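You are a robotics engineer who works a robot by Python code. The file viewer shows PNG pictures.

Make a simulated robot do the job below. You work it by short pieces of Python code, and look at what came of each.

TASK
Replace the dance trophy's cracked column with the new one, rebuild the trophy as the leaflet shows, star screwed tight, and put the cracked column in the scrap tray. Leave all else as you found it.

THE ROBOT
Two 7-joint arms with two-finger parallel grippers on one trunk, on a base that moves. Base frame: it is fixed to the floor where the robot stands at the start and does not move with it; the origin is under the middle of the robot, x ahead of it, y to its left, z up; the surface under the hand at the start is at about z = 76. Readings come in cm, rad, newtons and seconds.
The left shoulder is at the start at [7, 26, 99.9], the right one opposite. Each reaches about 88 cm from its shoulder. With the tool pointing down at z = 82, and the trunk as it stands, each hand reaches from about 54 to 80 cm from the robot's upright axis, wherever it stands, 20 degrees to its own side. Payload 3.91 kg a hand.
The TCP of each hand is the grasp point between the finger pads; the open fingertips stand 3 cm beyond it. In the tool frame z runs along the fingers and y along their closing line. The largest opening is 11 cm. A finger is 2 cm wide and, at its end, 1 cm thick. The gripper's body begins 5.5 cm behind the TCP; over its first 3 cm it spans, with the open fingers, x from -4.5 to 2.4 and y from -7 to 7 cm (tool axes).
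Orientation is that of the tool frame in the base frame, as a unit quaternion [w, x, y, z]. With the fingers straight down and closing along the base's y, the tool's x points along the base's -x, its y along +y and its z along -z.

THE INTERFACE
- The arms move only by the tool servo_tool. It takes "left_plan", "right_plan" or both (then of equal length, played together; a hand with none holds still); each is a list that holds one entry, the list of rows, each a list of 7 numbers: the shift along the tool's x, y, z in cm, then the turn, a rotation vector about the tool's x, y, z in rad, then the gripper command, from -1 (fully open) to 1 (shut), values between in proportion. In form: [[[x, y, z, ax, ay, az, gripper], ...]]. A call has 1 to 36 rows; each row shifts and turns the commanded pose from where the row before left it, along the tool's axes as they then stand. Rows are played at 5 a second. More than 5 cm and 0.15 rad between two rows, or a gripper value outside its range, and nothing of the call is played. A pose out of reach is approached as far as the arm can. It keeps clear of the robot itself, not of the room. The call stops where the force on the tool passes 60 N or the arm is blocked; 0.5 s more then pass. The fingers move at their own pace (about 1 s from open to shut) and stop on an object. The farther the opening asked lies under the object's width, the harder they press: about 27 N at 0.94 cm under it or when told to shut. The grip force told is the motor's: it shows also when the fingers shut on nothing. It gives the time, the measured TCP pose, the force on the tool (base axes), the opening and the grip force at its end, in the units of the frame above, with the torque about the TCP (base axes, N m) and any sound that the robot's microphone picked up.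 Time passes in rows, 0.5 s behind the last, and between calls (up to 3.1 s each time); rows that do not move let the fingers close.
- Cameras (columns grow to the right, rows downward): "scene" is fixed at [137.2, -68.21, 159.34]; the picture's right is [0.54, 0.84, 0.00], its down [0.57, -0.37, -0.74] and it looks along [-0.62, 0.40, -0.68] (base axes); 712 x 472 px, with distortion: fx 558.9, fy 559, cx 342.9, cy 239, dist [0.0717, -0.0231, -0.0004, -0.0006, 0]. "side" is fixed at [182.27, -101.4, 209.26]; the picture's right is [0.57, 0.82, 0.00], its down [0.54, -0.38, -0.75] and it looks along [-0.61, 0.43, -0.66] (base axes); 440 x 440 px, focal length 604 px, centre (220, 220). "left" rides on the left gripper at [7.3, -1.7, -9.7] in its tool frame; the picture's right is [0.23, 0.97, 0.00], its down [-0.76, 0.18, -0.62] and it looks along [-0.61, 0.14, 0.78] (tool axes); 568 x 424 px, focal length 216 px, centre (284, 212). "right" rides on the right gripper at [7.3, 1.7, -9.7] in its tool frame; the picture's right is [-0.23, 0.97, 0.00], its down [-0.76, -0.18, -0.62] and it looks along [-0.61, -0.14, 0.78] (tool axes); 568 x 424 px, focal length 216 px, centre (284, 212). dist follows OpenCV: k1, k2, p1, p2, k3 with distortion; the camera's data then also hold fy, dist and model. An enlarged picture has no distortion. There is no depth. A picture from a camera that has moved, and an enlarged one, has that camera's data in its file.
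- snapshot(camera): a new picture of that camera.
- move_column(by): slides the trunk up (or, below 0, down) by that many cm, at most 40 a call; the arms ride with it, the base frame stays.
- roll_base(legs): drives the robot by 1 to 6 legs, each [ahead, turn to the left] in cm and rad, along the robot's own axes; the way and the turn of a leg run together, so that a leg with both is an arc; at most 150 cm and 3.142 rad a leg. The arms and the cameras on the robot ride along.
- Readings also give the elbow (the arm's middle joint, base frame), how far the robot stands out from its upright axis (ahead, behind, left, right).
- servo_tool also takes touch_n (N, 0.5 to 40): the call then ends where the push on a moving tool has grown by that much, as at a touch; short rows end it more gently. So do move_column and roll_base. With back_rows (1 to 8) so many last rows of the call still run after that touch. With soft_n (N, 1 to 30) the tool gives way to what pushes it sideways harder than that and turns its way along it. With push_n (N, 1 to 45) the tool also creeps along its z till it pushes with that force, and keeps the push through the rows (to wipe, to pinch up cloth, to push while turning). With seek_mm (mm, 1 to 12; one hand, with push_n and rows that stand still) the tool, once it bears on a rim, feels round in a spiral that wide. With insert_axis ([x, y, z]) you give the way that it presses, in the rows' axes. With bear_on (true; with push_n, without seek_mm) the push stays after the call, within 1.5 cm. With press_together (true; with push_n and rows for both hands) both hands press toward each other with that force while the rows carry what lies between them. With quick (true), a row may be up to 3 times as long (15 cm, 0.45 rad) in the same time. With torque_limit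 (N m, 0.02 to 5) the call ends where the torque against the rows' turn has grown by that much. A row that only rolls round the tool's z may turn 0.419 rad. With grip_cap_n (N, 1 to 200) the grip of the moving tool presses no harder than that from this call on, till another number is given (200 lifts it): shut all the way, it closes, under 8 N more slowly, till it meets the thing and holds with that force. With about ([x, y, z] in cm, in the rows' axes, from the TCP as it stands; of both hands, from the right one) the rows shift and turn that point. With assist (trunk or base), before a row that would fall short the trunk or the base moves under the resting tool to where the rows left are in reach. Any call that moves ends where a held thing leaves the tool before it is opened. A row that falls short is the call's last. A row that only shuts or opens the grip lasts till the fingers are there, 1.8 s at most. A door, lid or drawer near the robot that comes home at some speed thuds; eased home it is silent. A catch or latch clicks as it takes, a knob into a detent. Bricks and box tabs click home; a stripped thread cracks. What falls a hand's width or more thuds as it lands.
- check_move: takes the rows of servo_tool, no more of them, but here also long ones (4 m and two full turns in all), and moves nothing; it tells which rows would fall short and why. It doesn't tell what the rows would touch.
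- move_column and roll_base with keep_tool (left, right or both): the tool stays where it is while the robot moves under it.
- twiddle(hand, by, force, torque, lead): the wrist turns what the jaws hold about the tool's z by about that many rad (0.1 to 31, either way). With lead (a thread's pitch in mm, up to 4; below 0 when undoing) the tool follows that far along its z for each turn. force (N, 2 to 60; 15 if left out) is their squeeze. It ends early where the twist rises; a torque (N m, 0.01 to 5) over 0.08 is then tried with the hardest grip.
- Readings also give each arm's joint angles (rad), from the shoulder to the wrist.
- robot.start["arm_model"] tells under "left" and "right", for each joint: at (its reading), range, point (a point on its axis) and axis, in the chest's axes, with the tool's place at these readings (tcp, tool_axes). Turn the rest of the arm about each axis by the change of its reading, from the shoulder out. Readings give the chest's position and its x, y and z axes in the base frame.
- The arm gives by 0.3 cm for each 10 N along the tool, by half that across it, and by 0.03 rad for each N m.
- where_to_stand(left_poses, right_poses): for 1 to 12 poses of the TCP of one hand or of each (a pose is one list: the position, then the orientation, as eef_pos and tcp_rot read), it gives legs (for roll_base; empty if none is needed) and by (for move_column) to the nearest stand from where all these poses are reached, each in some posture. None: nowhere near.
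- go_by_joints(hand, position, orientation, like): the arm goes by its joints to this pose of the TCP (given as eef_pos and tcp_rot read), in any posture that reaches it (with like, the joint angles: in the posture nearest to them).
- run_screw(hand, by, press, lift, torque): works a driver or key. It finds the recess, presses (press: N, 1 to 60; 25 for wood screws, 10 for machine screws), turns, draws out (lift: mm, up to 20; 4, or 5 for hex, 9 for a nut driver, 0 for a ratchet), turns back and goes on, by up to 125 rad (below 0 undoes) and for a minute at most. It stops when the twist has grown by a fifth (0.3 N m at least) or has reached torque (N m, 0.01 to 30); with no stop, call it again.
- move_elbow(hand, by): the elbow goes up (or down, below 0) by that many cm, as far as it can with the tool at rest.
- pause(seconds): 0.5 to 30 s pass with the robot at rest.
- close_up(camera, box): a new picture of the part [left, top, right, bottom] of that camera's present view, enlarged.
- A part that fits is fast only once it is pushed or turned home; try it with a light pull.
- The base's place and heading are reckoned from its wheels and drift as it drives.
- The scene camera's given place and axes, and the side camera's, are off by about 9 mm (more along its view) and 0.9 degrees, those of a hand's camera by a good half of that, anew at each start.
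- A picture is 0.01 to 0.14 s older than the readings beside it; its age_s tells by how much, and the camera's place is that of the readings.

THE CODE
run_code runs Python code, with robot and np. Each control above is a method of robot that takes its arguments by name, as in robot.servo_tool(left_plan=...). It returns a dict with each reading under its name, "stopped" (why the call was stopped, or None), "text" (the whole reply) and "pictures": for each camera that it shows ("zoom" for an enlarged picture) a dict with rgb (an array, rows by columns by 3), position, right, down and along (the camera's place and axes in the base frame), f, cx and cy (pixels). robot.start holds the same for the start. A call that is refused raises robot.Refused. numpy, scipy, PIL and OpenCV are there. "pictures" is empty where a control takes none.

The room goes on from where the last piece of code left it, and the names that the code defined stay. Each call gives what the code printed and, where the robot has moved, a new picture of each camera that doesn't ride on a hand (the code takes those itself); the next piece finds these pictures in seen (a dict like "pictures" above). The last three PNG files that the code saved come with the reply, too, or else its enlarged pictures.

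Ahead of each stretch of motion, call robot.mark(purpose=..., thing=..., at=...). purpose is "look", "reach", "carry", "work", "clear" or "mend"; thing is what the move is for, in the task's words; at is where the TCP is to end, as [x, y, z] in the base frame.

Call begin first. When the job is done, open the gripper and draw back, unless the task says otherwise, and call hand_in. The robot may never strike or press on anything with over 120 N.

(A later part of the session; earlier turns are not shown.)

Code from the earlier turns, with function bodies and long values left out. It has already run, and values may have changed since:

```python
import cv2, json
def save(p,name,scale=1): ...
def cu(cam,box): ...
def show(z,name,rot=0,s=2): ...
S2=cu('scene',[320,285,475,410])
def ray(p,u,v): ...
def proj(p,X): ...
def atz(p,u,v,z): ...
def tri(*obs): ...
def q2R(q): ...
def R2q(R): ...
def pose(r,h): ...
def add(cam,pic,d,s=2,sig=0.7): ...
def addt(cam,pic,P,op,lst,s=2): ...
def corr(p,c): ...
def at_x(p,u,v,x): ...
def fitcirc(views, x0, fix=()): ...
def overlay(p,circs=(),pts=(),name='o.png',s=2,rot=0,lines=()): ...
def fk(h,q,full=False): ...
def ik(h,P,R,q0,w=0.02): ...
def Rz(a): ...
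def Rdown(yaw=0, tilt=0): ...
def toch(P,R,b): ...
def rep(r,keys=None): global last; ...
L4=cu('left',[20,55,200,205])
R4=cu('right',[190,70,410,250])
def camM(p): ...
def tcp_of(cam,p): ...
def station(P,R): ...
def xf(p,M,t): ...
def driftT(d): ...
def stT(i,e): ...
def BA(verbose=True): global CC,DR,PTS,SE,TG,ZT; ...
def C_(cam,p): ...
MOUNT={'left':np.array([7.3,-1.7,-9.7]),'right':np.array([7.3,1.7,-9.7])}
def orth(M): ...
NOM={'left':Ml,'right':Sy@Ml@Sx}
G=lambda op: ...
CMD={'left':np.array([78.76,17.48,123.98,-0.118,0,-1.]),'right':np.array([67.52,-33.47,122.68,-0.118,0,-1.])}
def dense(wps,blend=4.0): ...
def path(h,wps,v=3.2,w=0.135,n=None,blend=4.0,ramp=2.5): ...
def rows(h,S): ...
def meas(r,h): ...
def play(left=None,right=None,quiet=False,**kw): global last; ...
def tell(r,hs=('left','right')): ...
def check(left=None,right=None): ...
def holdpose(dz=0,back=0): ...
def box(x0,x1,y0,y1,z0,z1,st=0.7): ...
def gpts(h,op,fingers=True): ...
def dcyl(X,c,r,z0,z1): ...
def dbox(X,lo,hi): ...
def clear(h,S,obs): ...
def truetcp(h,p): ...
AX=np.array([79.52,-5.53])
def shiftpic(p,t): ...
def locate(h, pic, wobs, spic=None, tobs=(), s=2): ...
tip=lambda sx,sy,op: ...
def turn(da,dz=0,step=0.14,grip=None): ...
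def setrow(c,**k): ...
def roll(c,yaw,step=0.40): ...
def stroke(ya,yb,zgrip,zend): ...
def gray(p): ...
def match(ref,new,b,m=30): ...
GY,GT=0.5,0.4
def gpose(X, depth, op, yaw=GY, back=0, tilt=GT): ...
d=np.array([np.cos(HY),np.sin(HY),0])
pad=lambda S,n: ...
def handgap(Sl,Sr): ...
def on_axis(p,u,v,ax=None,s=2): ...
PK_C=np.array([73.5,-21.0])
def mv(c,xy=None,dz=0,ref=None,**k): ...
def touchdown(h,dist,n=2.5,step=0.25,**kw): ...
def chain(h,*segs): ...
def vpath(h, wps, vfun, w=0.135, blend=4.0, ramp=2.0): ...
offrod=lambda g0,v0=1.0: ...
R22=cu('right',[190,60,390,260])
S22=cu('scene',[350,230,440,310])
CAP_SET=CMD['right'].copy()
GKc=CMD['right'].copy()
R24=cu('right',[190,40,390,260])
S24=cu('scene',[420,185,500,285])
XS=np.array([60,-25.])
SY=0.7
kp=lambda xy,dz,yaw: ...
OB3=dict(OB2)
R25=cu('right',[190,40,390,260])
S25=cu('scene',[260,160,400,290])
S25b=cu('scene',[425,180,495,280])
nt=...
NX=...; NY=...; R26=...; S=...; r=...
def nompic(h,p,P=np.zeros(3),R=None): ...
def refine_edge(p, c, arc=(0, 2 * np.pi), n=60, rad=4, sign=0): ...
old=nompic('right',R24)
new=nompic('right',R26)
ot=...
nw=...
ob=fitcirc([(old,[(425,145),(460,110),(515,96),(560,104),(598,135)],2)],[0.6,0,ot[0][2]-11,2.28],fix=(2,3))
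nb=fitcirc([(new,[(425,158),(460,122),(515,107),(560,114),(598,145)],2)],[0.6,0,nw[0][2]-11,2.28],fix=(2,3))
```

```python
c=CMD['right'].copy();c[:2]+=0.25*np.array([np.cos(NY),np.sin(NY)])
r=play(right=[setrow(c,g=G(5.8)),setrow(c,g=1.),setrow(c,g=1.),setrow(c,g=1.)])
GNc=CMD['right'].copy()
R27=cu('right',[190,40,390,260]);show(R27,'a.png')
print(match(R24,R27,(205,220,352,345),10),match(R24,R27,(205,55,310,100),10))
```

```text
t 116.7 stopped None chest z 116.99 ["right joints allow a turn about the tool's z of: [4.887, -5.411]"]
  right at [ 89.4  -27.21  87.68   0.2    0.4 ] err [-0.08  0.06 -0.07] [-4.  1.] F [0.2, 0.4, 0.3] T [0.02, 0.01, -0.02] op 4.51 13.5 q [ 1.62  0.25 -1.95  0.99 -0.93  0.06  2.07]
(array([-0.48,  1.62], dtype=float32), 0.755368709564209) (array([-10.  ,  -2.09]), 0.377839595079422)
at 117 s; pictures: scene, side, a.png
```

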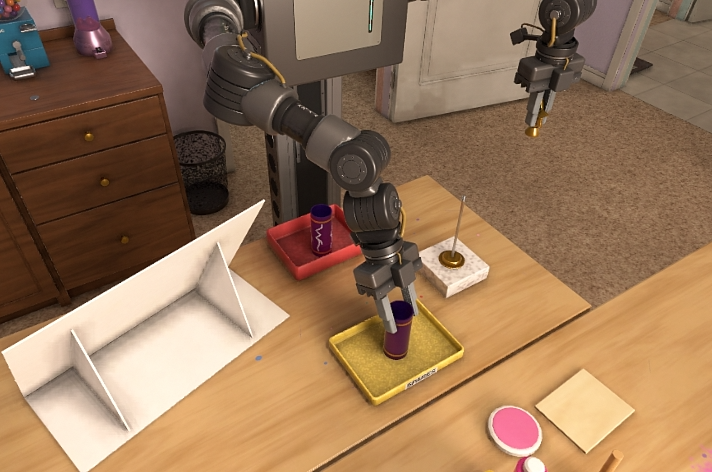

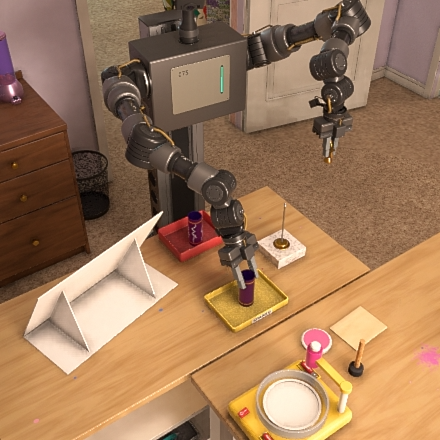

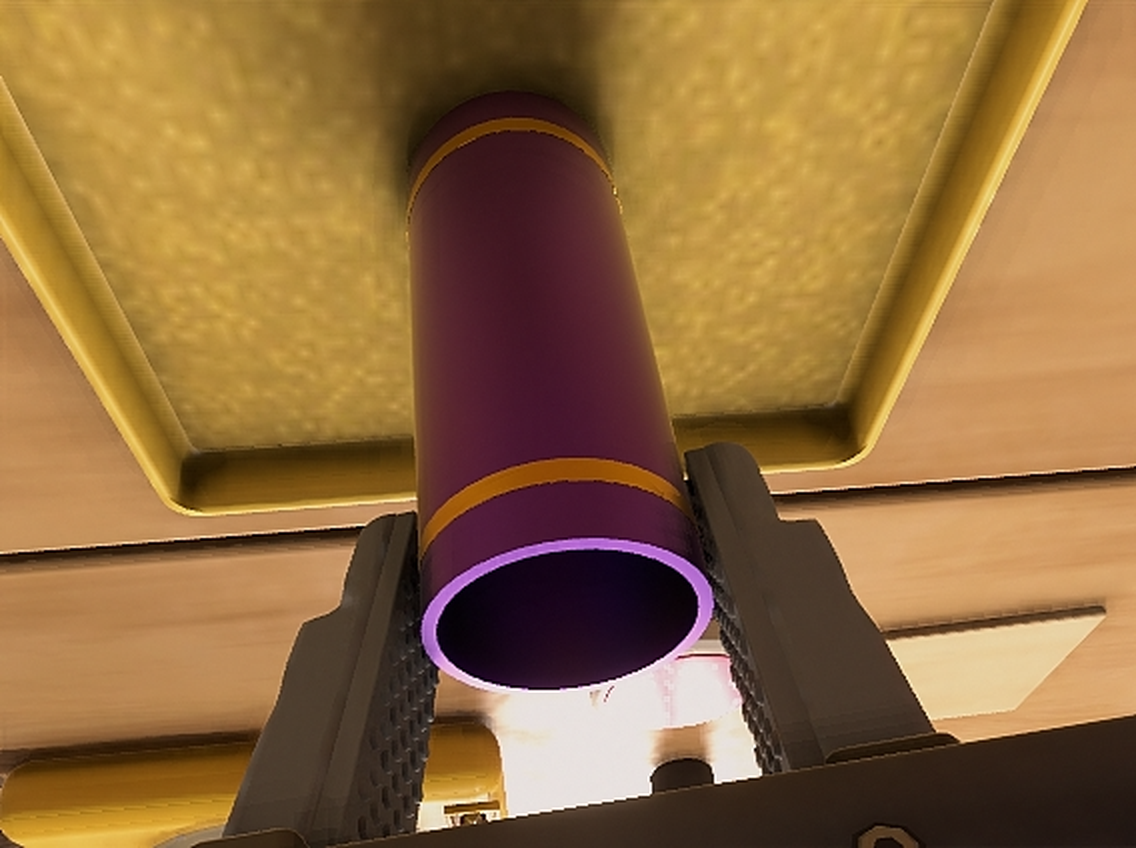

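```python
u=(NX-AX)/np.linalg.norm(NX-AX)
wps=[mv(GNc,dz=6),kp(AX+9*u,18.5,0.42),kp(AX,20.0,GY),kp(AX,1.8,GY)]
def vf(x):
    rr=np.hypot(*(x[:2]-GKc[:2]))
    if rr<2.5: return min(2.4,0.8+0.35*(x[2]-GKc[2]-1.8),1.4+0.35*abs(x[2]-GKc[2]-19)+0.3*rr)
    return min(2.9,1.3+0.4*np.linalg.norm(x[:3]-GNc[:3]),1.4+0.3*rr)
S=vpath('right',wps,vf,blend=[3,4,1.6])
print(len(S),[ (round(float(np.hypot(*(s[:2]-GKc[:2]))),1),round(float(s[2]-GKc[2]+79.95),1)) for s in S])
Sx_=S.copy();Sx_[:,5]=G(4.5);OB3.pop('new');a=clear('right',Sx_,OB3)
ok=robot.check_move(right_plan=rows('right',S))['text'];print(ok)
if 'every row is in reach' in ok:
    robot.mark(purpose='carry',thing='the new column, onto the rod',at=[float(x) for x in GKc[:3]])
    r=play(right=S)
    R28=cu('right',[190,40,390,260]);show(R28,'a.png')
    S28=cu('scene',[420,185,500,285]);show(S28,'b.png');show(S24,'c.png')
    print(tcp_of('right',R28)[0])
```

```text
25 [(23.9, 76.8), (23.9, 78.3), (23.7, 80.8), (22.7, 83.4), (20.9, 85.5), (19.0, 87.6), (17.1, 89.6), (15.2, 91.7), (13.3, 93.7), (11.4, 95.8), (9.2, 97.5), (6.7, 98.7), (4.0, 99.3), (1.8, 99.6), (0.2, 99.2), (0.0, 97.7), (0.0, 95.6), (0.0, 93.3), (0.0, 91.0), (0.0, 88.6), (0.0, 86.3), (0.0, 84.4), (0.0, 83.0), (0.0, 82.1), (0.0, 81.8)]
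right {'star': (1.95, 24), 'base': (10.63, 24), 'scrap': (17.66, 0), 'riserT': (14.94, 24), 'capT': (15.04, 0), 'old': (15.62, 0), 'leaf': (13.14, 2), 'table': (9.21, 0)}
every row is in reach
t 122.1 stopped None chest z 116.56 ["right joints allow a turn about the tool's z of: [0.873, -5.76]"]
  right at [78.97 -5.72 93.06  0.5   0.4 ] err [-0.04  0.09 -0.12] [ 1. -1.] F [-0.5, -0.1, -1.3] T [0.03, 0.02, 0.01] op 4.51 13.8 q [ 1.75  0.05 -1.84  1.42 -1.05 -0.07  2.34]
[79.01 -5.77 93.07]
at 122 s; pictures: scene, side, a.png, b.png, c.png
```

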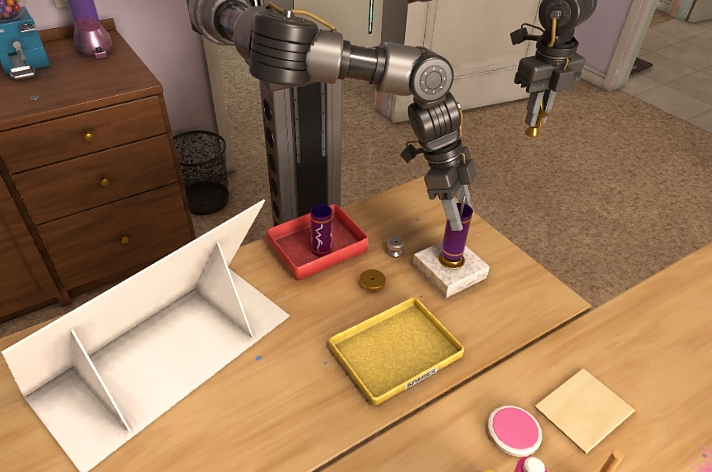

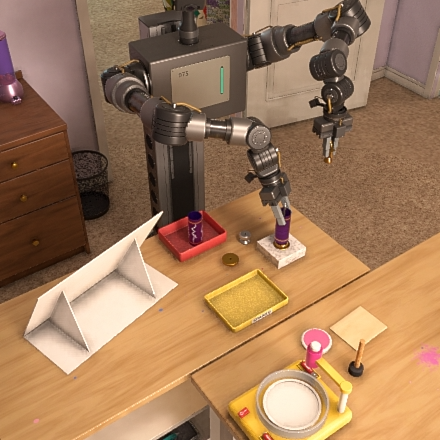

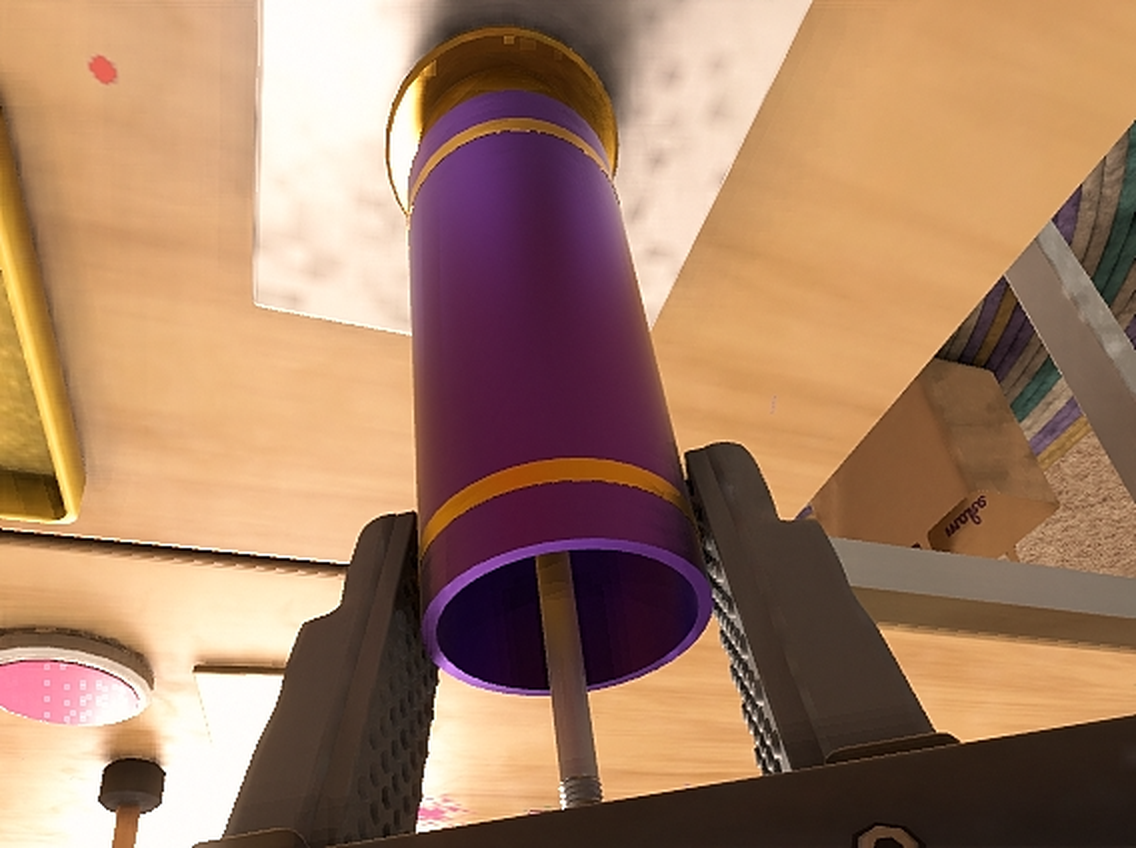

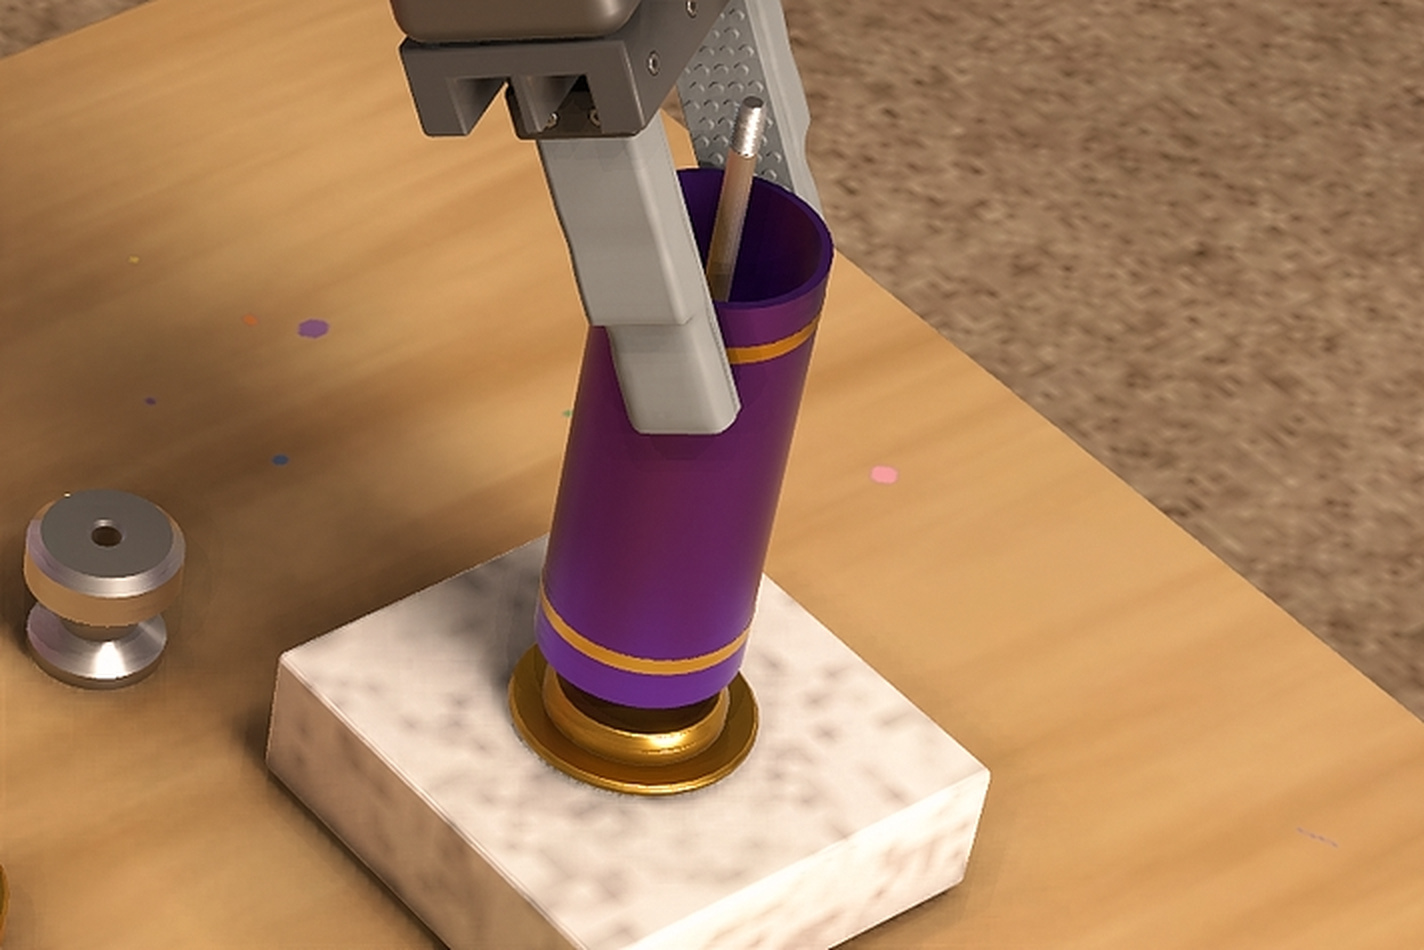

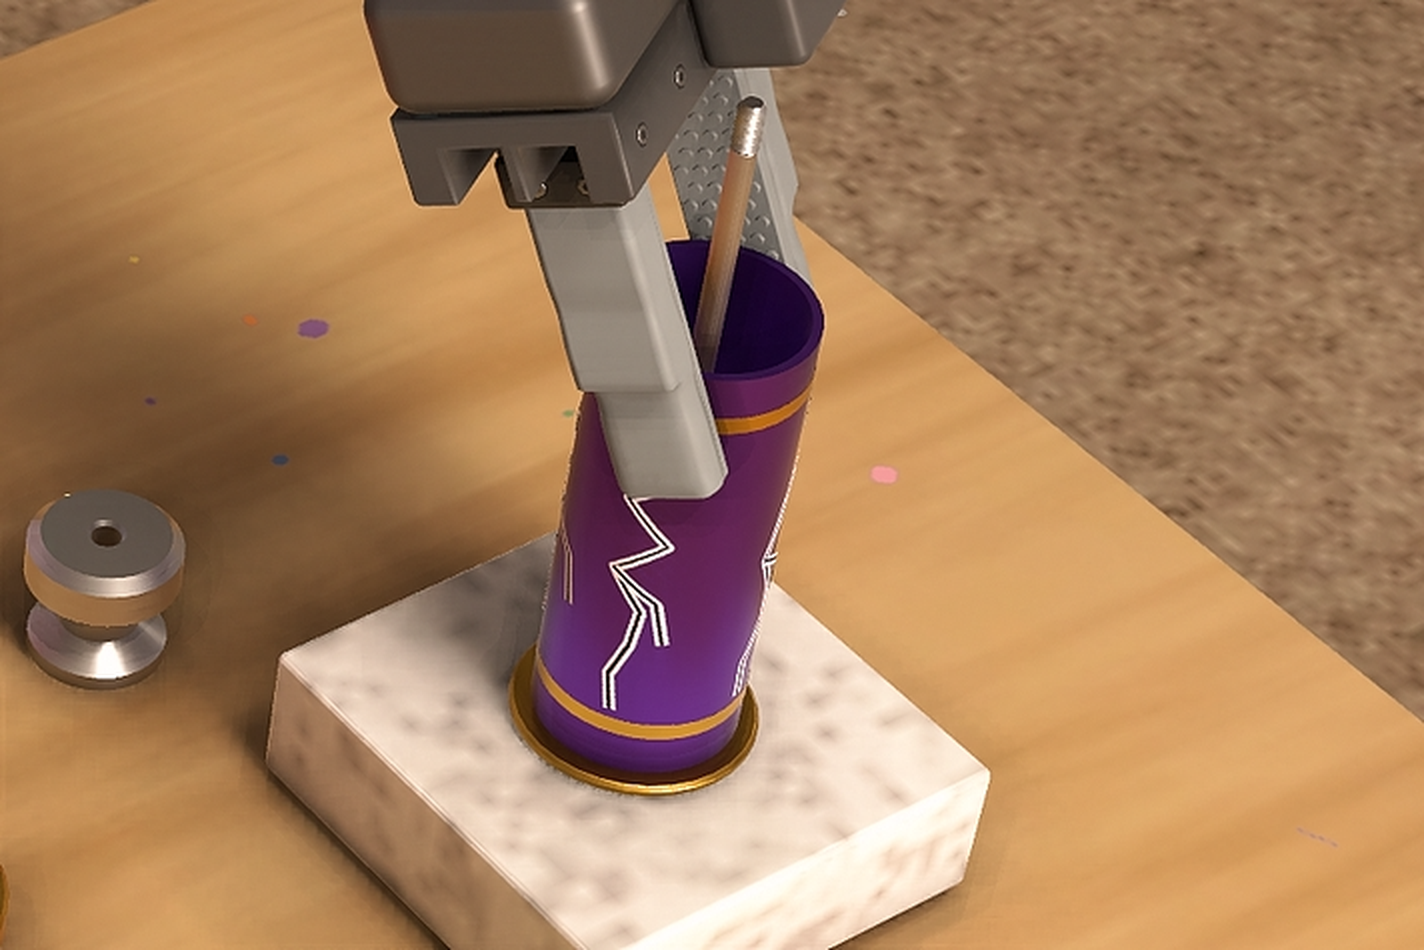

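```python
S28c=C_('scene',S28)
o_=fitcirc([(C_('scene',S24),[(535,710),(550,740),(590,762),(640,772),(690,765),(725,742),(738,718)],2)],[*AX,79.95,2.28],fix=(2,3))
n_=fitcirc([(S28c,[(537,640),(550,672),(590,698),(645,708),(700,700),(735,678),(745,655)],2)],[*AX,79.95+1.69,2.28],fix=(2,3));print(o_,n_)
c=CMD['right'].copy();c[:2]+=[0.07,0.10]
S=[mv(c,dz=-z) for z in (0.35,0.7,0.95,1.2,1.45,1.7,1.95,2.2,2.4)]
r=play(right=S,touch_n=4)
if r['stopped']: CMD['right'][2]=meas(r,'right')[2]
R29=cu('right',[190,40,390,260]);show(R29,'a.png')
S29=cu('scene',[420,185,500,285]);show(S29,'b.png');print(tcp_of('right',R29)[0])
```

```text
(array([79.4 , -5.52, 79.95,  2.28]), np.float64(0.087)) (array([79.19, -5.48, 81.64,  2.28]), np.float64(0.079))
t 124.4 stopped stopped in row 9 (right hand): the force on the tool changed by as much as was asked; the commanded pose now lies on the row's line, as far along as the tool got chest z 116.55 ["right joints allow a turn about the tool's z of: [0.873, -5.76]", "stopped in row 9 (right hand): the force on the tool changed by as much as was asked; the commanded pose now lies on the row's line, as far along as the tool got"]
  right at [79.06 -5.59 91.21  0.5   0.4 ] err [-0.02  0.12  0.43] [-0. -0.] F [1.0, -1.0, 0.3] T [-0.11, -0.13, 0.0] op 4.51 14.0 q [ 1.71  0.04 -1.85  1.41 -1.03 -0.09  2.33]
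[79.2  -5.68 91.33]
at 124 s; pictures: scene, side, a.png, b.png
```

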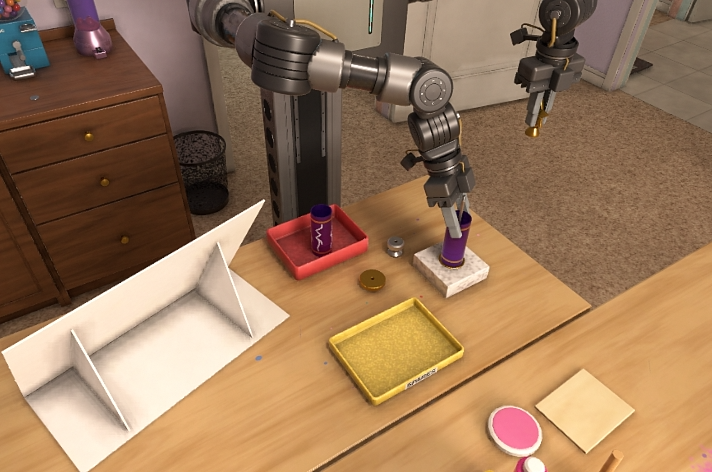

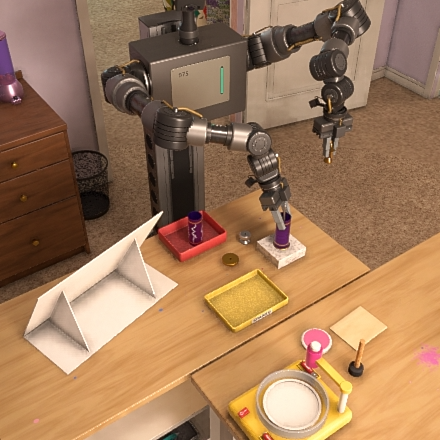

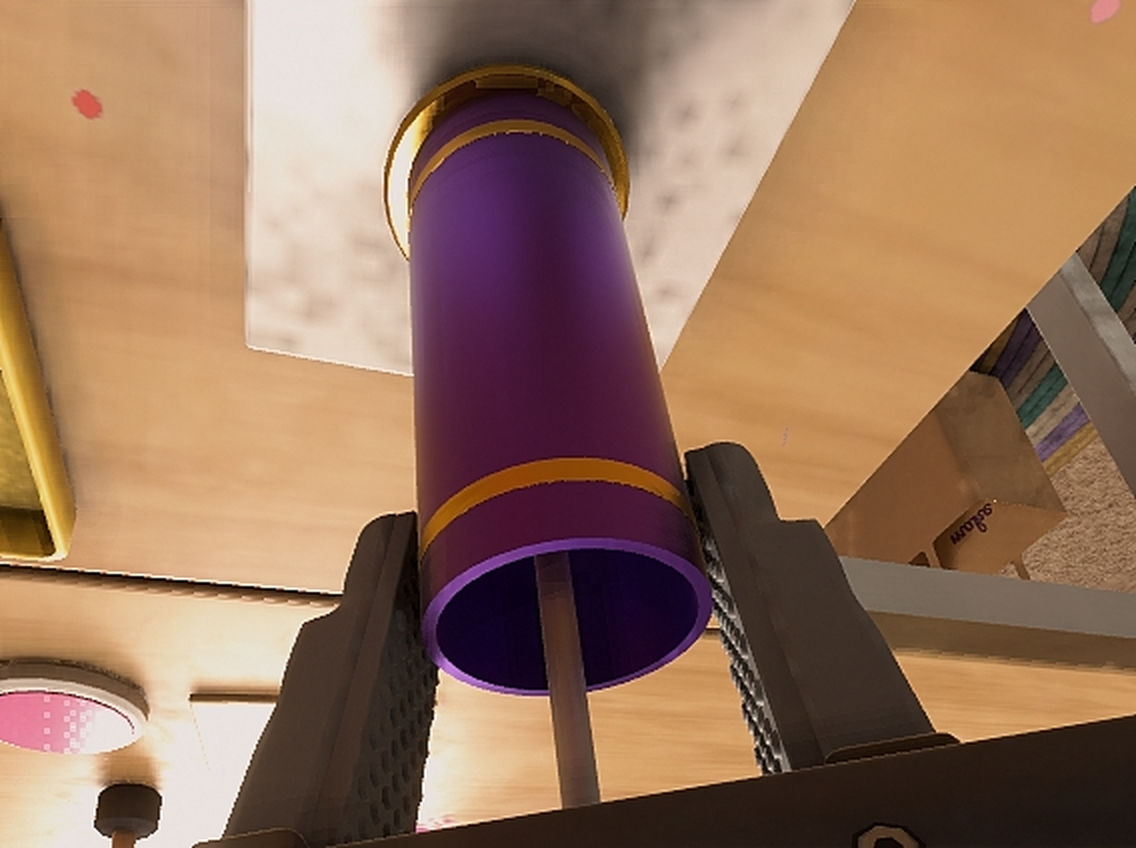

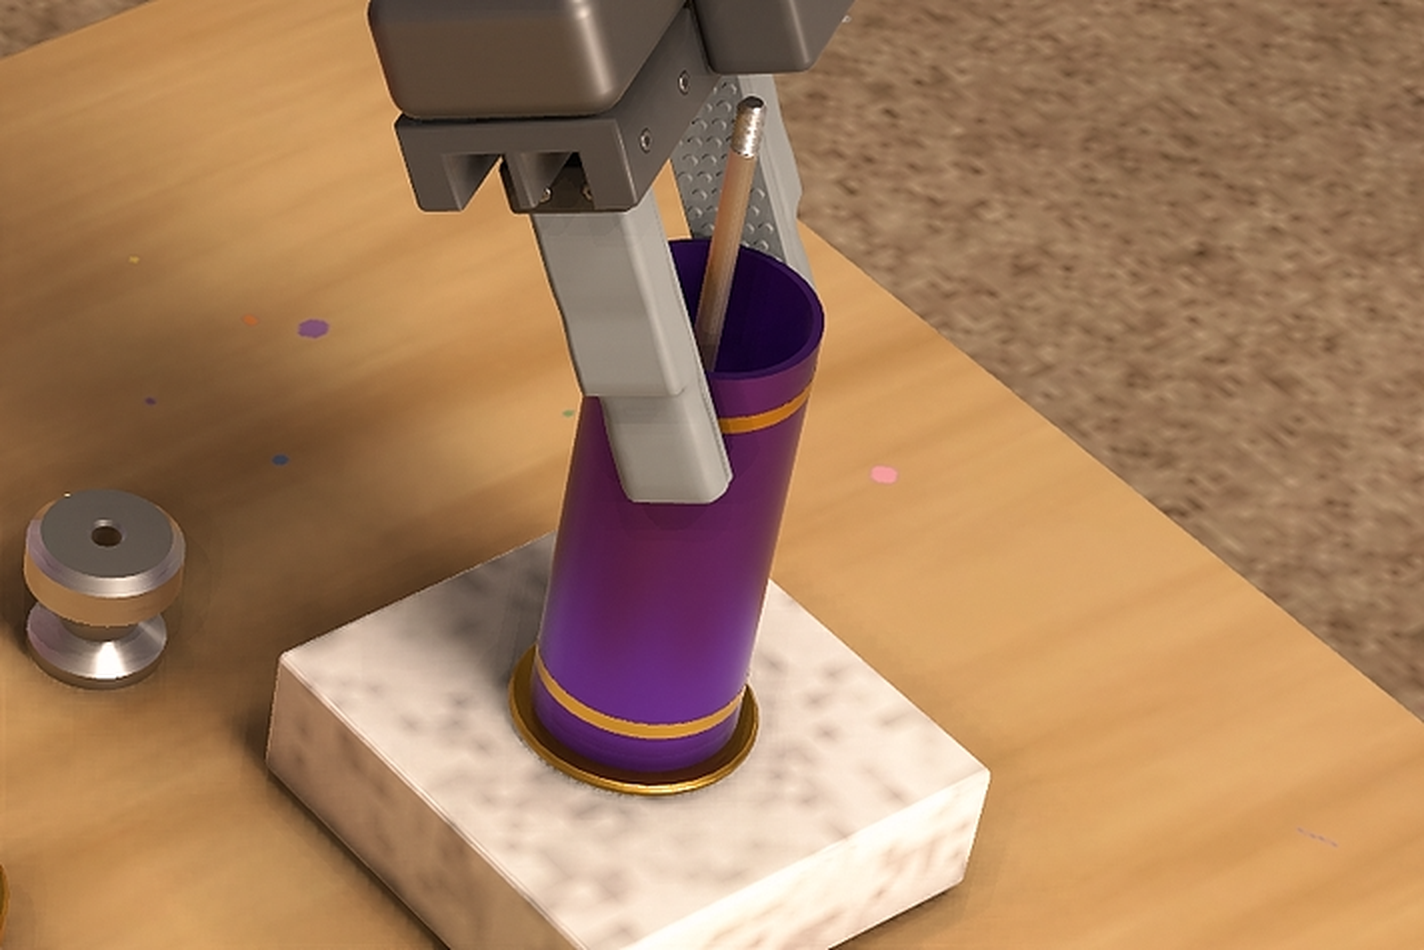

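```python
CMD['right'][:3]+=[0.03,0.05,0.04]
c=setrow(CMD['right'],g=G(6.6));zt=Rdown(GY,GT)[:,2]
robot.mark(purpose='clear',thing='the new column',at=[float(x) for x in c[:3]-4*zt])
r=play(right=[c],quiet=True)
tgt=mv(CAP_SET,dz=0.3,g=G(6.8))
w1=np.r_[c[:3]-3.2*zt-1.0*d,c[3:]];w2=np.r_[c[:3]-3.2*zt-5*d+[0,0,-0.5],c[3:]]
S=vpath('right',[w1,w2,mv(tgt,dz=6),tgt],lambda x:min(2.8,0.8+0.35*np.linalg.norm(x[:3]-tgt[:3]),1.4+0.3*np.linalg.norm(x[:3]-c[:3])),blend=[1.5,2,3.5])
OB3['col']=(AX,2.28,79,91);OB3['capT']=(PK_C+[0.2,-.05],2.7,76,77.3);a=clear('right',S,OB3);print(len(S))
robot.mark(purpose='reach',thing='the gold cap',at=[float(x) for x in CAP_SET[:3]])
if min(v[0] for k,v in a.items() if k!='table')>0.5:
    r=play(right=S)
    R30=cu('right',[190,60,390,260]);show(R30,'a.png')
    S30=cu('scene',[350,230,440,310]);show(S30,'b.png');print(tcp_of('right',R30)[0])
```

```text
right {'star': (1.34, 0), 'base': (5.82, 13), 'scrap': (4.04, 13), 'riserT': (4.05, 13), 'capT': (0.67, 13), 'old': (-1.84, 13), 'col': (0.94, 1), 'leaf': (10.06, 13), 'table': (0.53, 13)}
14
at 125 s; pictures: scene, side
```

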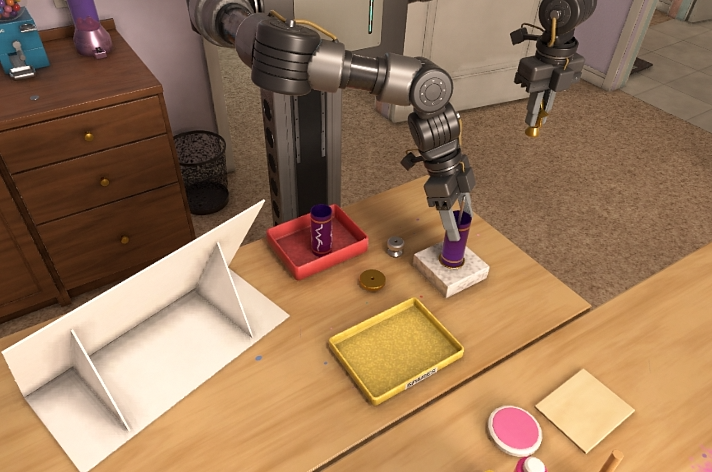

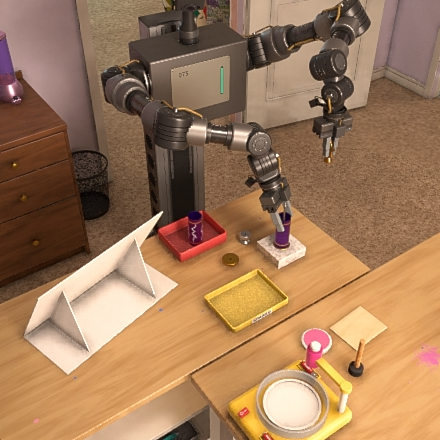

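```python
# place of the cap from the scene picture
capT=fitcirc([(C_('scene',S22),[(601,582),(580,525),(520,483),(440,467),(380,476),(590,630),(540,672),(470,688)],2)],[73.7,-21,77.23,2.67],fix=(2,3));print(capT,'hole',atz(C_('scene',S22),446/2,575/2,77.23))
XCT=CAP_SET[:3]+zt*2.55;print(XCT)
for y in (-0.3,-0.2,-0.1,0,1.0,1.1):
    g=gpose(XCT,2.55,6.8,yaw=y);a=clear('right',[g],OB3)
    q,e=ik('right',*toch(g[:3],Rdown(g[3],g[4]),(18.27,-1.11,-0.119,116.7)),np.array([1.59,0.43,-2.09,1.73,-0.73,-0.3,2.17]));print('   ',y,round(e,2),q)
```

```text
(array([ 73.48, -20.98,  77.23,   2.67]), np.float64(0.041)) hole [ 73.43 -20.98  77.23]
[ 73.7  -21.02  76.93]
right {'star': (11.14, 0), 'base': (4.69, 0), 'scrap': (4.17, 0), 'riserT': (4.09, 0), 'capT': (0.67, 0), 'old': (2.72, 0), 'col': (8.61, 0), 'leaf': (17.04, 0), 'table': (0.23, 0)}
    -0.3 0.48 [ 1.27  0.31 -1.53  1.61 -1.47 -0.68  3.  ]
right {'star': (11.59, 0), 'base': (4.88, 0), 'scrap': (4.17, 0), 'riserT': (3.82, 0), 'capT': (0.67, 0), 'old': (2.36, 0), 'col': (8.84, 0), 'leaf': (16.65, 0), 'table': (0.23, 0)}
    -0.2 0.0 [ 1.39  0.32 -1.74  1.67 -1.3  -0.59  2.97]
right {'star': (12.07, 0), 'base': (5.0, 0), 'scrap': (4.17, 0), 'riserT': (3.65, 0), 'capT': (0.67, 0), 'old': (2.28, 0), 'col': (9.15, 0), 'leaf': (16.02, 0), 'table': (0.23, 0)}
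    -0.1 0.0 [ 1.37  0.36 -1.7   1.69 -1.27 -0.59  2.83]
right {'star': (12.56, 0), 'base': (5.02, 0), 'scrap': (4.17, 0), 'riserT': (3.55, 0), 'capT': (0.67, 0), 'old': (1.2, 0), 'col': (9.53, 0), 'leaf': (15.39, 0), 'table': (0.23, 0)}
    0 0.0 [ 1.4   0.38 -1.77  1.71 -1.17 -0.56  2.72]
right {'star': (15.74, 0), 'base': (7.54, 0), 'scrap': (3.04, 0), 'riserT': (4.76, 0), 'capT': (0.68, 0), 'old': (2.76, 0), 'col': (12.97, 0), 'leaf': (6.08, 0), 'table': (0.23, 0)}
    1.0 0.0 [ 1.61  0.45 -2.16  1.64 -0.6  -0.02  1.62]
right {'star': (15.91, 0), 'base': (7.97, 0), 'scrap': (3.01, 0), 'riserT': (4.98, 0), 'capT': (0.69, 0), 'old': (3.01, 0), 'col': (13.15, 0), 'leaf': (6.33, 0), 'table': (0.23, 0)}
    1.1 0.0 [ 1.62  0.45 -2.18  1.61 -0.58  0.05  1.52]
at 125 s; pictures: none, as the robot has not moved
```

```python
XCT=np.array([73.54,-21.03,76.9]);CY=-0.09
OB3['capT']=(XCT[:2],2.7,76,77.3)
GC2=gpose(XCT,2.55,6.8,yaw=CY);tgt=mv(GC2,dz=0.35)
S=vpath('right',[w1,w2,mv(tgt,dz=7),tgt],lambda x:min(2.8,0.8+0.35*np.linalg.norm(x[:3]-tgt[:3]),1.4+0.3*np.linalg.norm(x[:3]-c[:3])),blend=[1.5,2,3.0])
a=clear('right',S,OB3);print(len(S))
ok=robot.check_move(right_plan=rows('right',S))['text'];print(ok)
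robot.mark(purpose='reach',thing='the gold cap',at=[float(x) for x in GC2[:3]])
if min(v[0] for k,v in a.items() if k!='table')>0.5 and 'every row is in reach' in ok:
    r=play(right=S)
    R30=cu('right',[190,60,390,260]);show(R30,'a.png')
    S30=cu('scene',[350,230,440,310]);show(S30,'b.png');print(tcp_of('right',R30)[0])
```

```text
right {'star': (1.34, 0), 'base': (5.03, 13), 'scrap': (4.49, 13), 'riserT': (3.63, 13), 'capT': (0.7, 12), 'old': (2.38, 13), 'col': (0.94, 1), 'leaf': (15.03, 9), 'table': (0.55, 13)}
14
every row is in reach
t 128.4 stopped None chest z 116.53 ["right joints allow a turn about the tool's z of: [0.175, -6.109]"]
  right at [ 72.39 -21.01  79.66  -0.09   0.4 ] err [-0.16 -0.07  0.06] [4. 3.] F [-0.3, -0.1, 0.2] T [0.01, -0.04, -0.01] op 6.8 0.1 q [ 1.53  0.32 -1.97  1.74 -1.08 -0.49  2.92]
[ 72.38 -21.22  79.77]
at 128 s; pictures: scene, side, a.png, b.png
```

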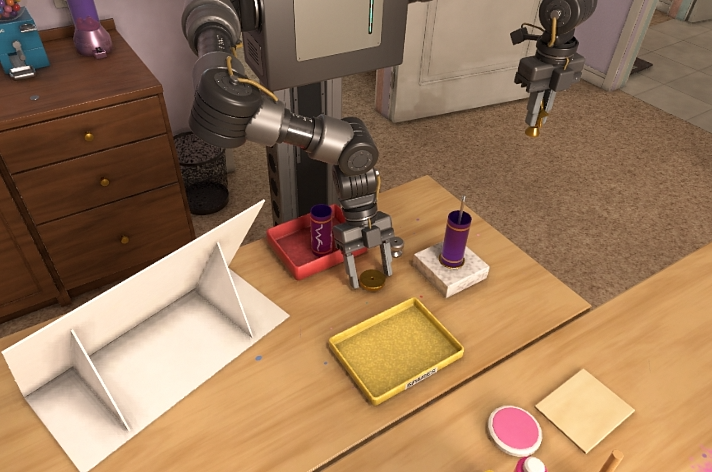

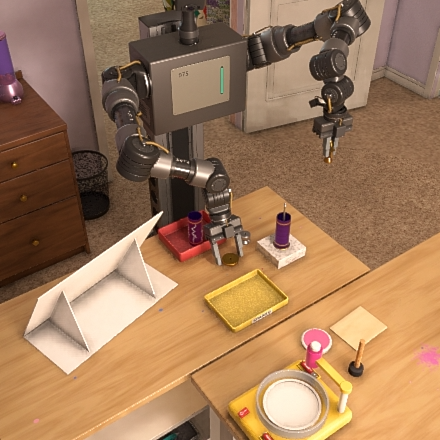

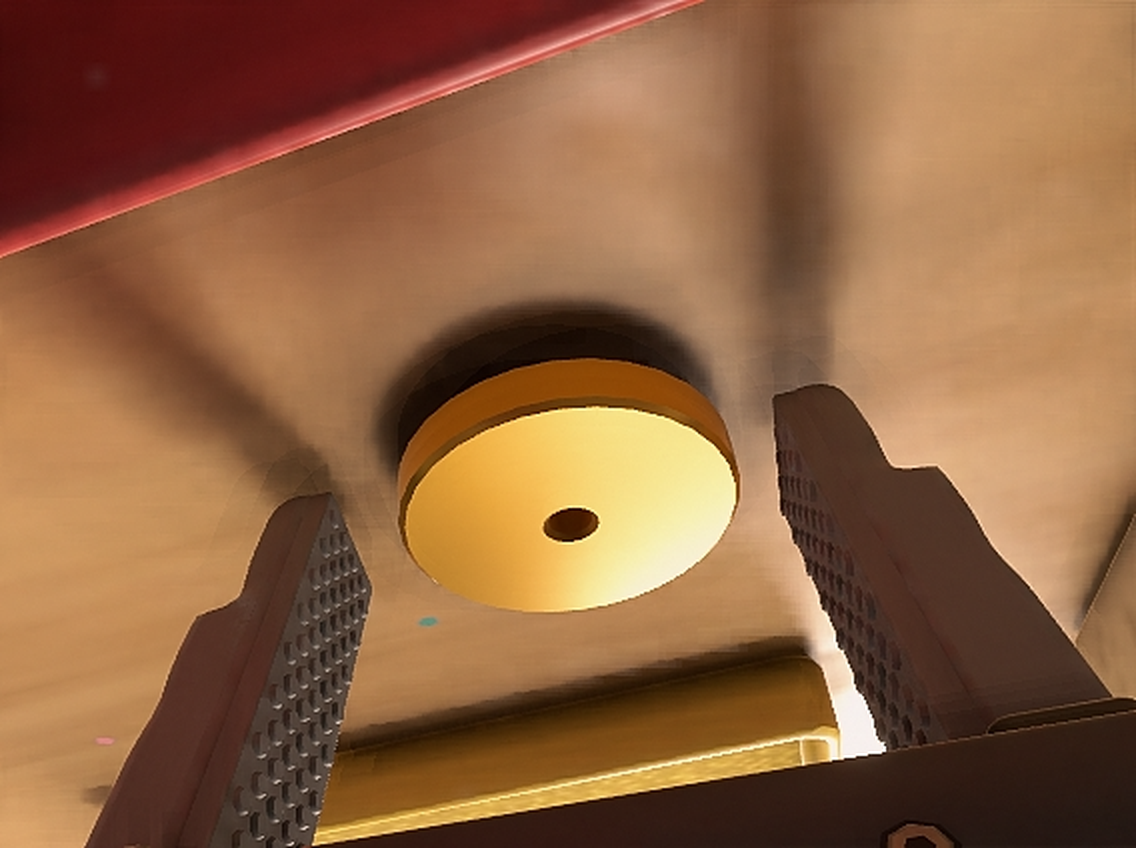

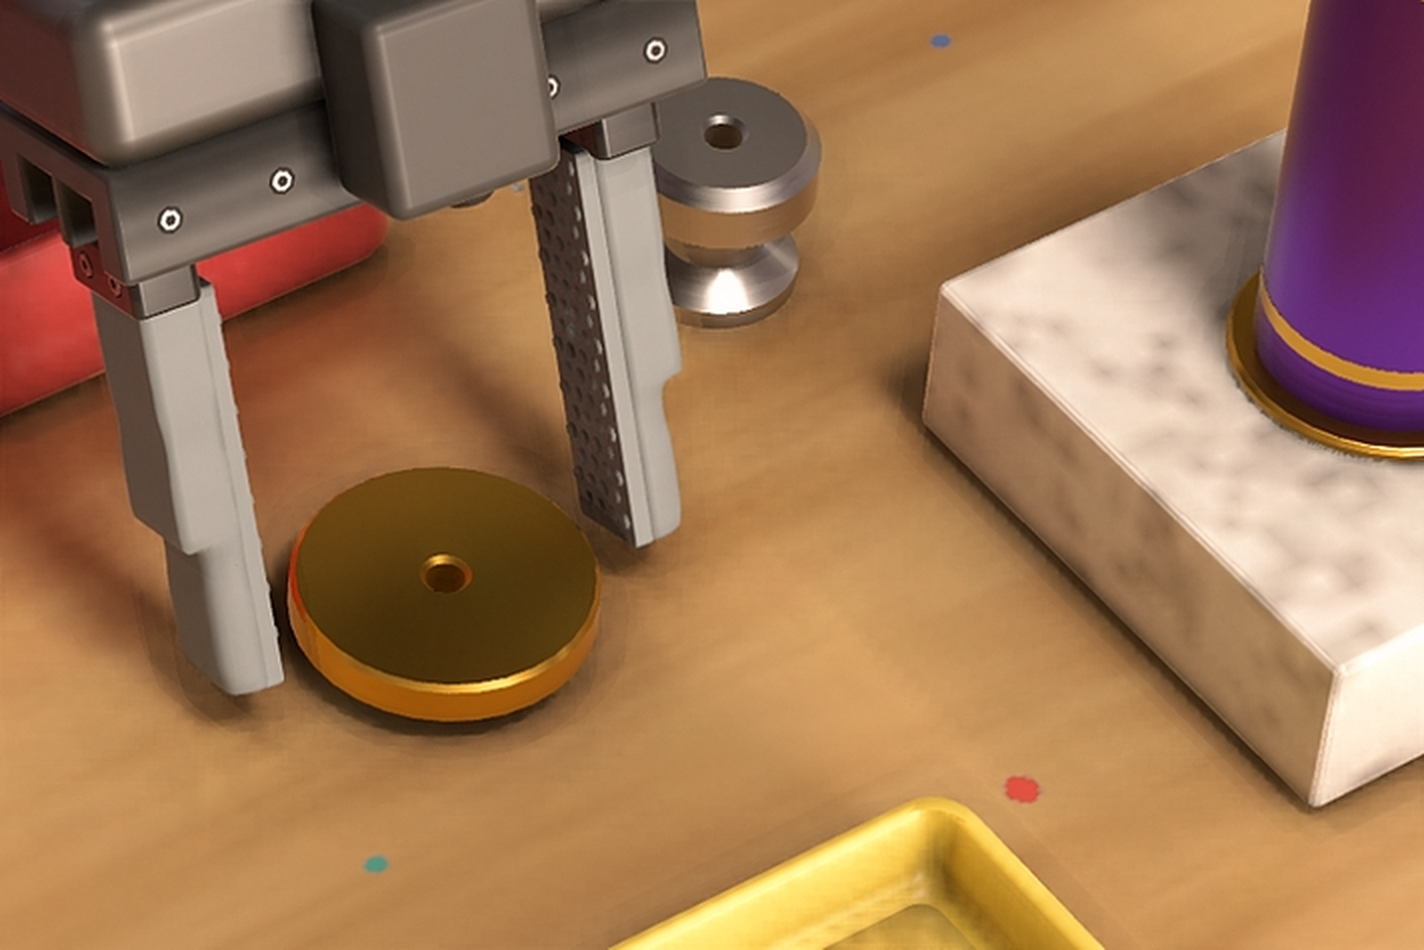

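```python
ref=atz(nompic('right',R22),560/2,528/2,-2.09);now=atz(nompic('right',R30),571/2,524/2,-2.47);print(ref,now)
dl=Rz(CY)@(now-ref);print(dl)
c=CMD['right'].copy();c[:3]+=dl*[0.8,0.8,0.9]
r=play(right=[setrow(c,g=G(6.4)),setrow(c,g=G(6.2)),setrow(c,g=1.),setrow(c,g=1.),setrow(c,g=1.)],grip_cap_n=22)
R31=cu('right',[190,60,390,260]);show(R31,'a.png');print(match(R22,R31,(255,245,305,283),12),match(R22,R31,(200,172,365,260),12))
S31=cu('scene',[350,230,440,310]);show(S31,'b.png',0,1.5)
```

```text
[ 1.06 -0.02 -2.09] [ 1.53  0.12 -2.47]
[ 0.48  0.09 -0.38]
t 130.2 stopped None chest z 116.54 ["right joints allow a turn about the tool's z of: [0.175, -6.109]"]
  right at [ 72.67 -20.92  79.21  -0.09   0.4 ] err [-0.26 -0.05 -0.05] [ 2. -1.] F [0.4, 0.2, 0.5] T [0.02, 0.0, 0.01] op 5.29 20.6 q [ 1.52  0.32 -1.97  1.71 -1.07 -0.49  2.9 ]
(array([0.69, 4.77], dtype=float32), 0.8558828830718994) (array([1.66, 5.33], dtype=float32), 0.8262023329734802)
at 130 s; pictures: scene, side, a.png, b.png
```

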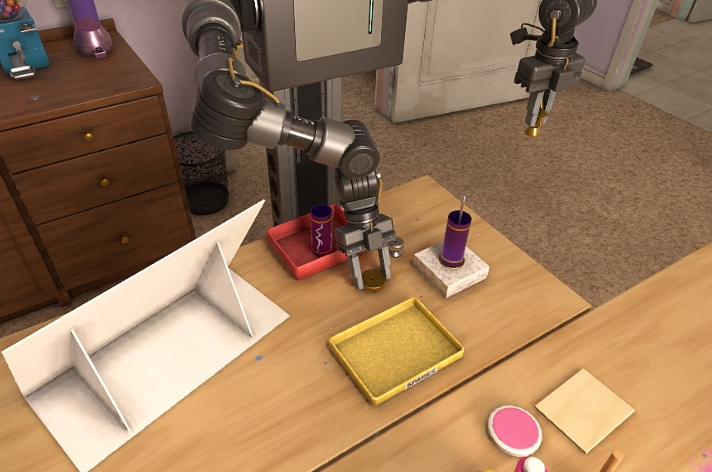

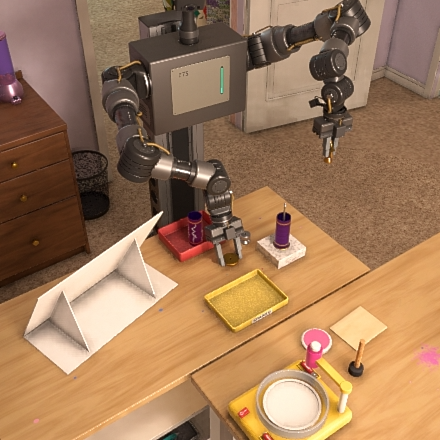

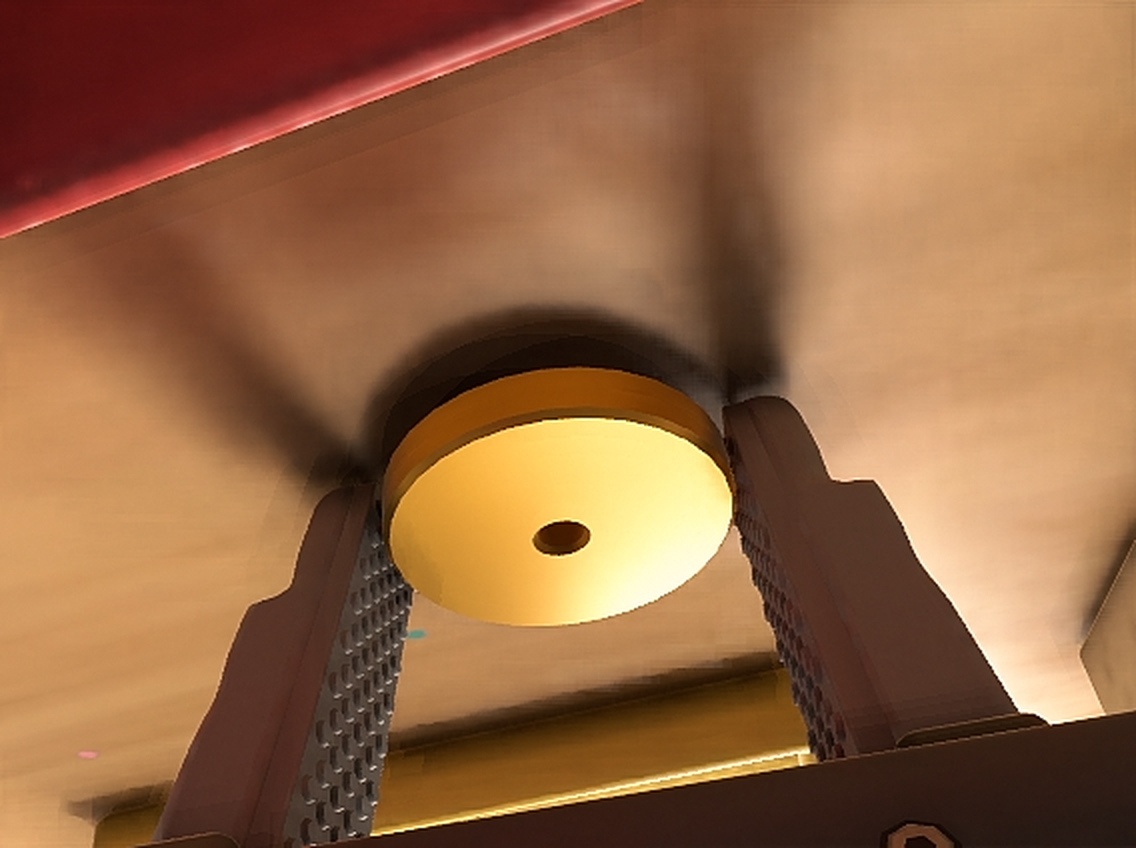

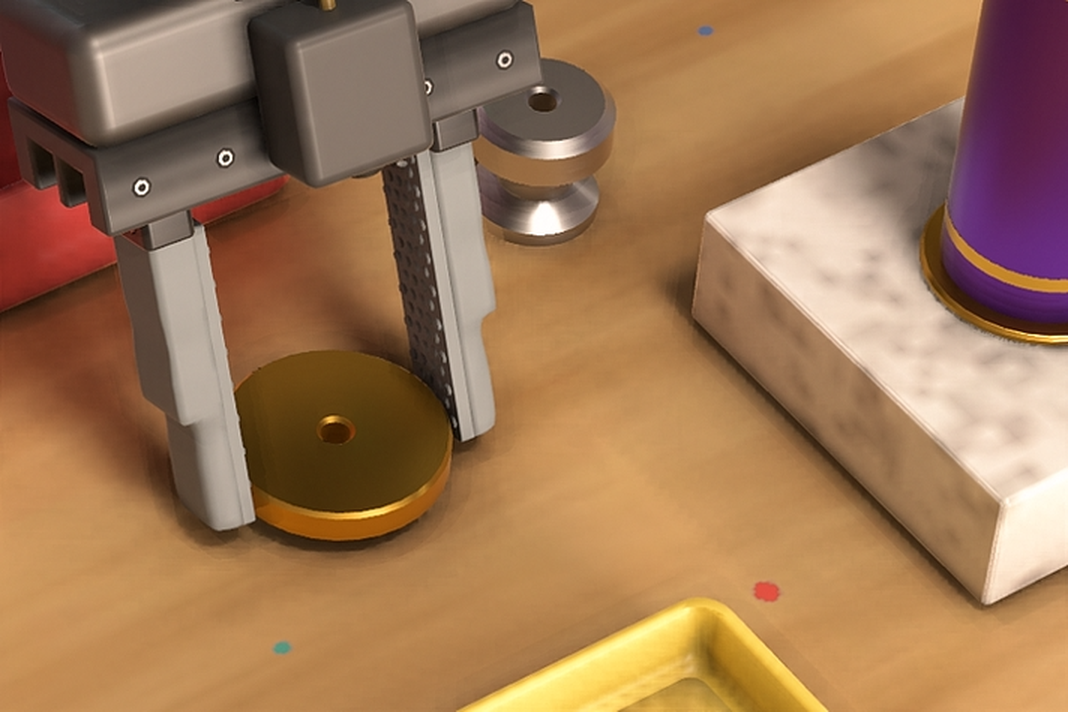

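```python
hc=atz(nompic('right',R31),561.5/2,538/2,-2.07);print(hc)   # the hole's top, from the TCP (heading 0)
def held(X,off,yaw=GY,g=1.): return np.r_[np.array(X,float)-Rz(yaw)@off,yaw,GT,g]
CMD['right'][:3]+=[-0.08,0,0]
c=CMD['right'].copy();hc_=hc-[0.1,0,0]
top=held([*AX,98.35],hc_)
u=(XCT[:2]-AX)/np.linalg.norm(XCT[:2]-AX)
wps=[mv(c,dz=7),held([*(AX+7*u),99.5],hc_,0.42),mv(top,dz=1.8),top]
S=vpath('right',wps,lambda x:min(2.9,0.7+0.35*np.linalg.norm(x[:3]-top[:3]),1.3+0.4*np.linalg.norm(x[:3]-c[:3])),blend=[3,3.5,1.2])
print(len(S),[ (round(float(np.hypot(*((s[:3]+Rz(s[3])@hc_)[:2]-AX))),1),round(float(s[2]-2.07-1.23),1)) for s in S])
Sx_=S.copy();Sx_[:,5]=G(5.4);OB3.pop('capT');a=clear('right',Sx_,OB3)
robot.mark(purpose='carry',thing='the gold cap, onto the rod',at=[float(x) for x in held([*AX,91.73],hc_)[:3]])
if min(v[0] for k,v in a.items() if k!='table')>1:
    r=play(right=S)
    R32=cu('right',[220,90,360,230]);show(R32,'a.png')
    S32=cu('scene',[438,170,492,235]);show(S32,'b.png');print(tcp_of('right',R32)[0])
```

```text
[ 1.3  -0.04 -2.07]
16 [(16.4, 76.5), (16.4, 78.0), (16.4, 80.5), (15.9, 83.2), (14.7, 85.8), (13.2, 88.2), (11.7, 90.7), (10.2, 93.1), (8.7, 95.5), (6.7, 97.6), (4.3, 98.5), (2.4, 98.7), (0.9, 98.8), (0.0, 98.2), (0.0, 97.4), (0.0, 97.1)]
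right {'star': (2.63, 15), 'base': (5.63, 0), 'scrap': (4.66, 0), 'riserT': (4.3, 0), 'old': (2.49, 0), 'col': (5.37, 7), 'leaf': (14.97, 3), 'table': (0.71, 0)}
t 133.8 stopped None chest z 116.57 ["right joints allow a turn about the tool's z of: [0.698, -5.76]"]
  right at [ 78.48  -6.05 100.42   0.5    0.4 ] err [0.04 0.02 0.  ] [-1. -1.] F [0.6, -0.2, -0.9] T [0.01, 0.02, 0.01] op 5.29 20.5 q [ 1.86  0.07 -1.76  1.45 -1.15  0.03  2.37]
[ 78.7   -6.05 100.53]
at 134 s; pictures: scene, side, a.png, b.png
```

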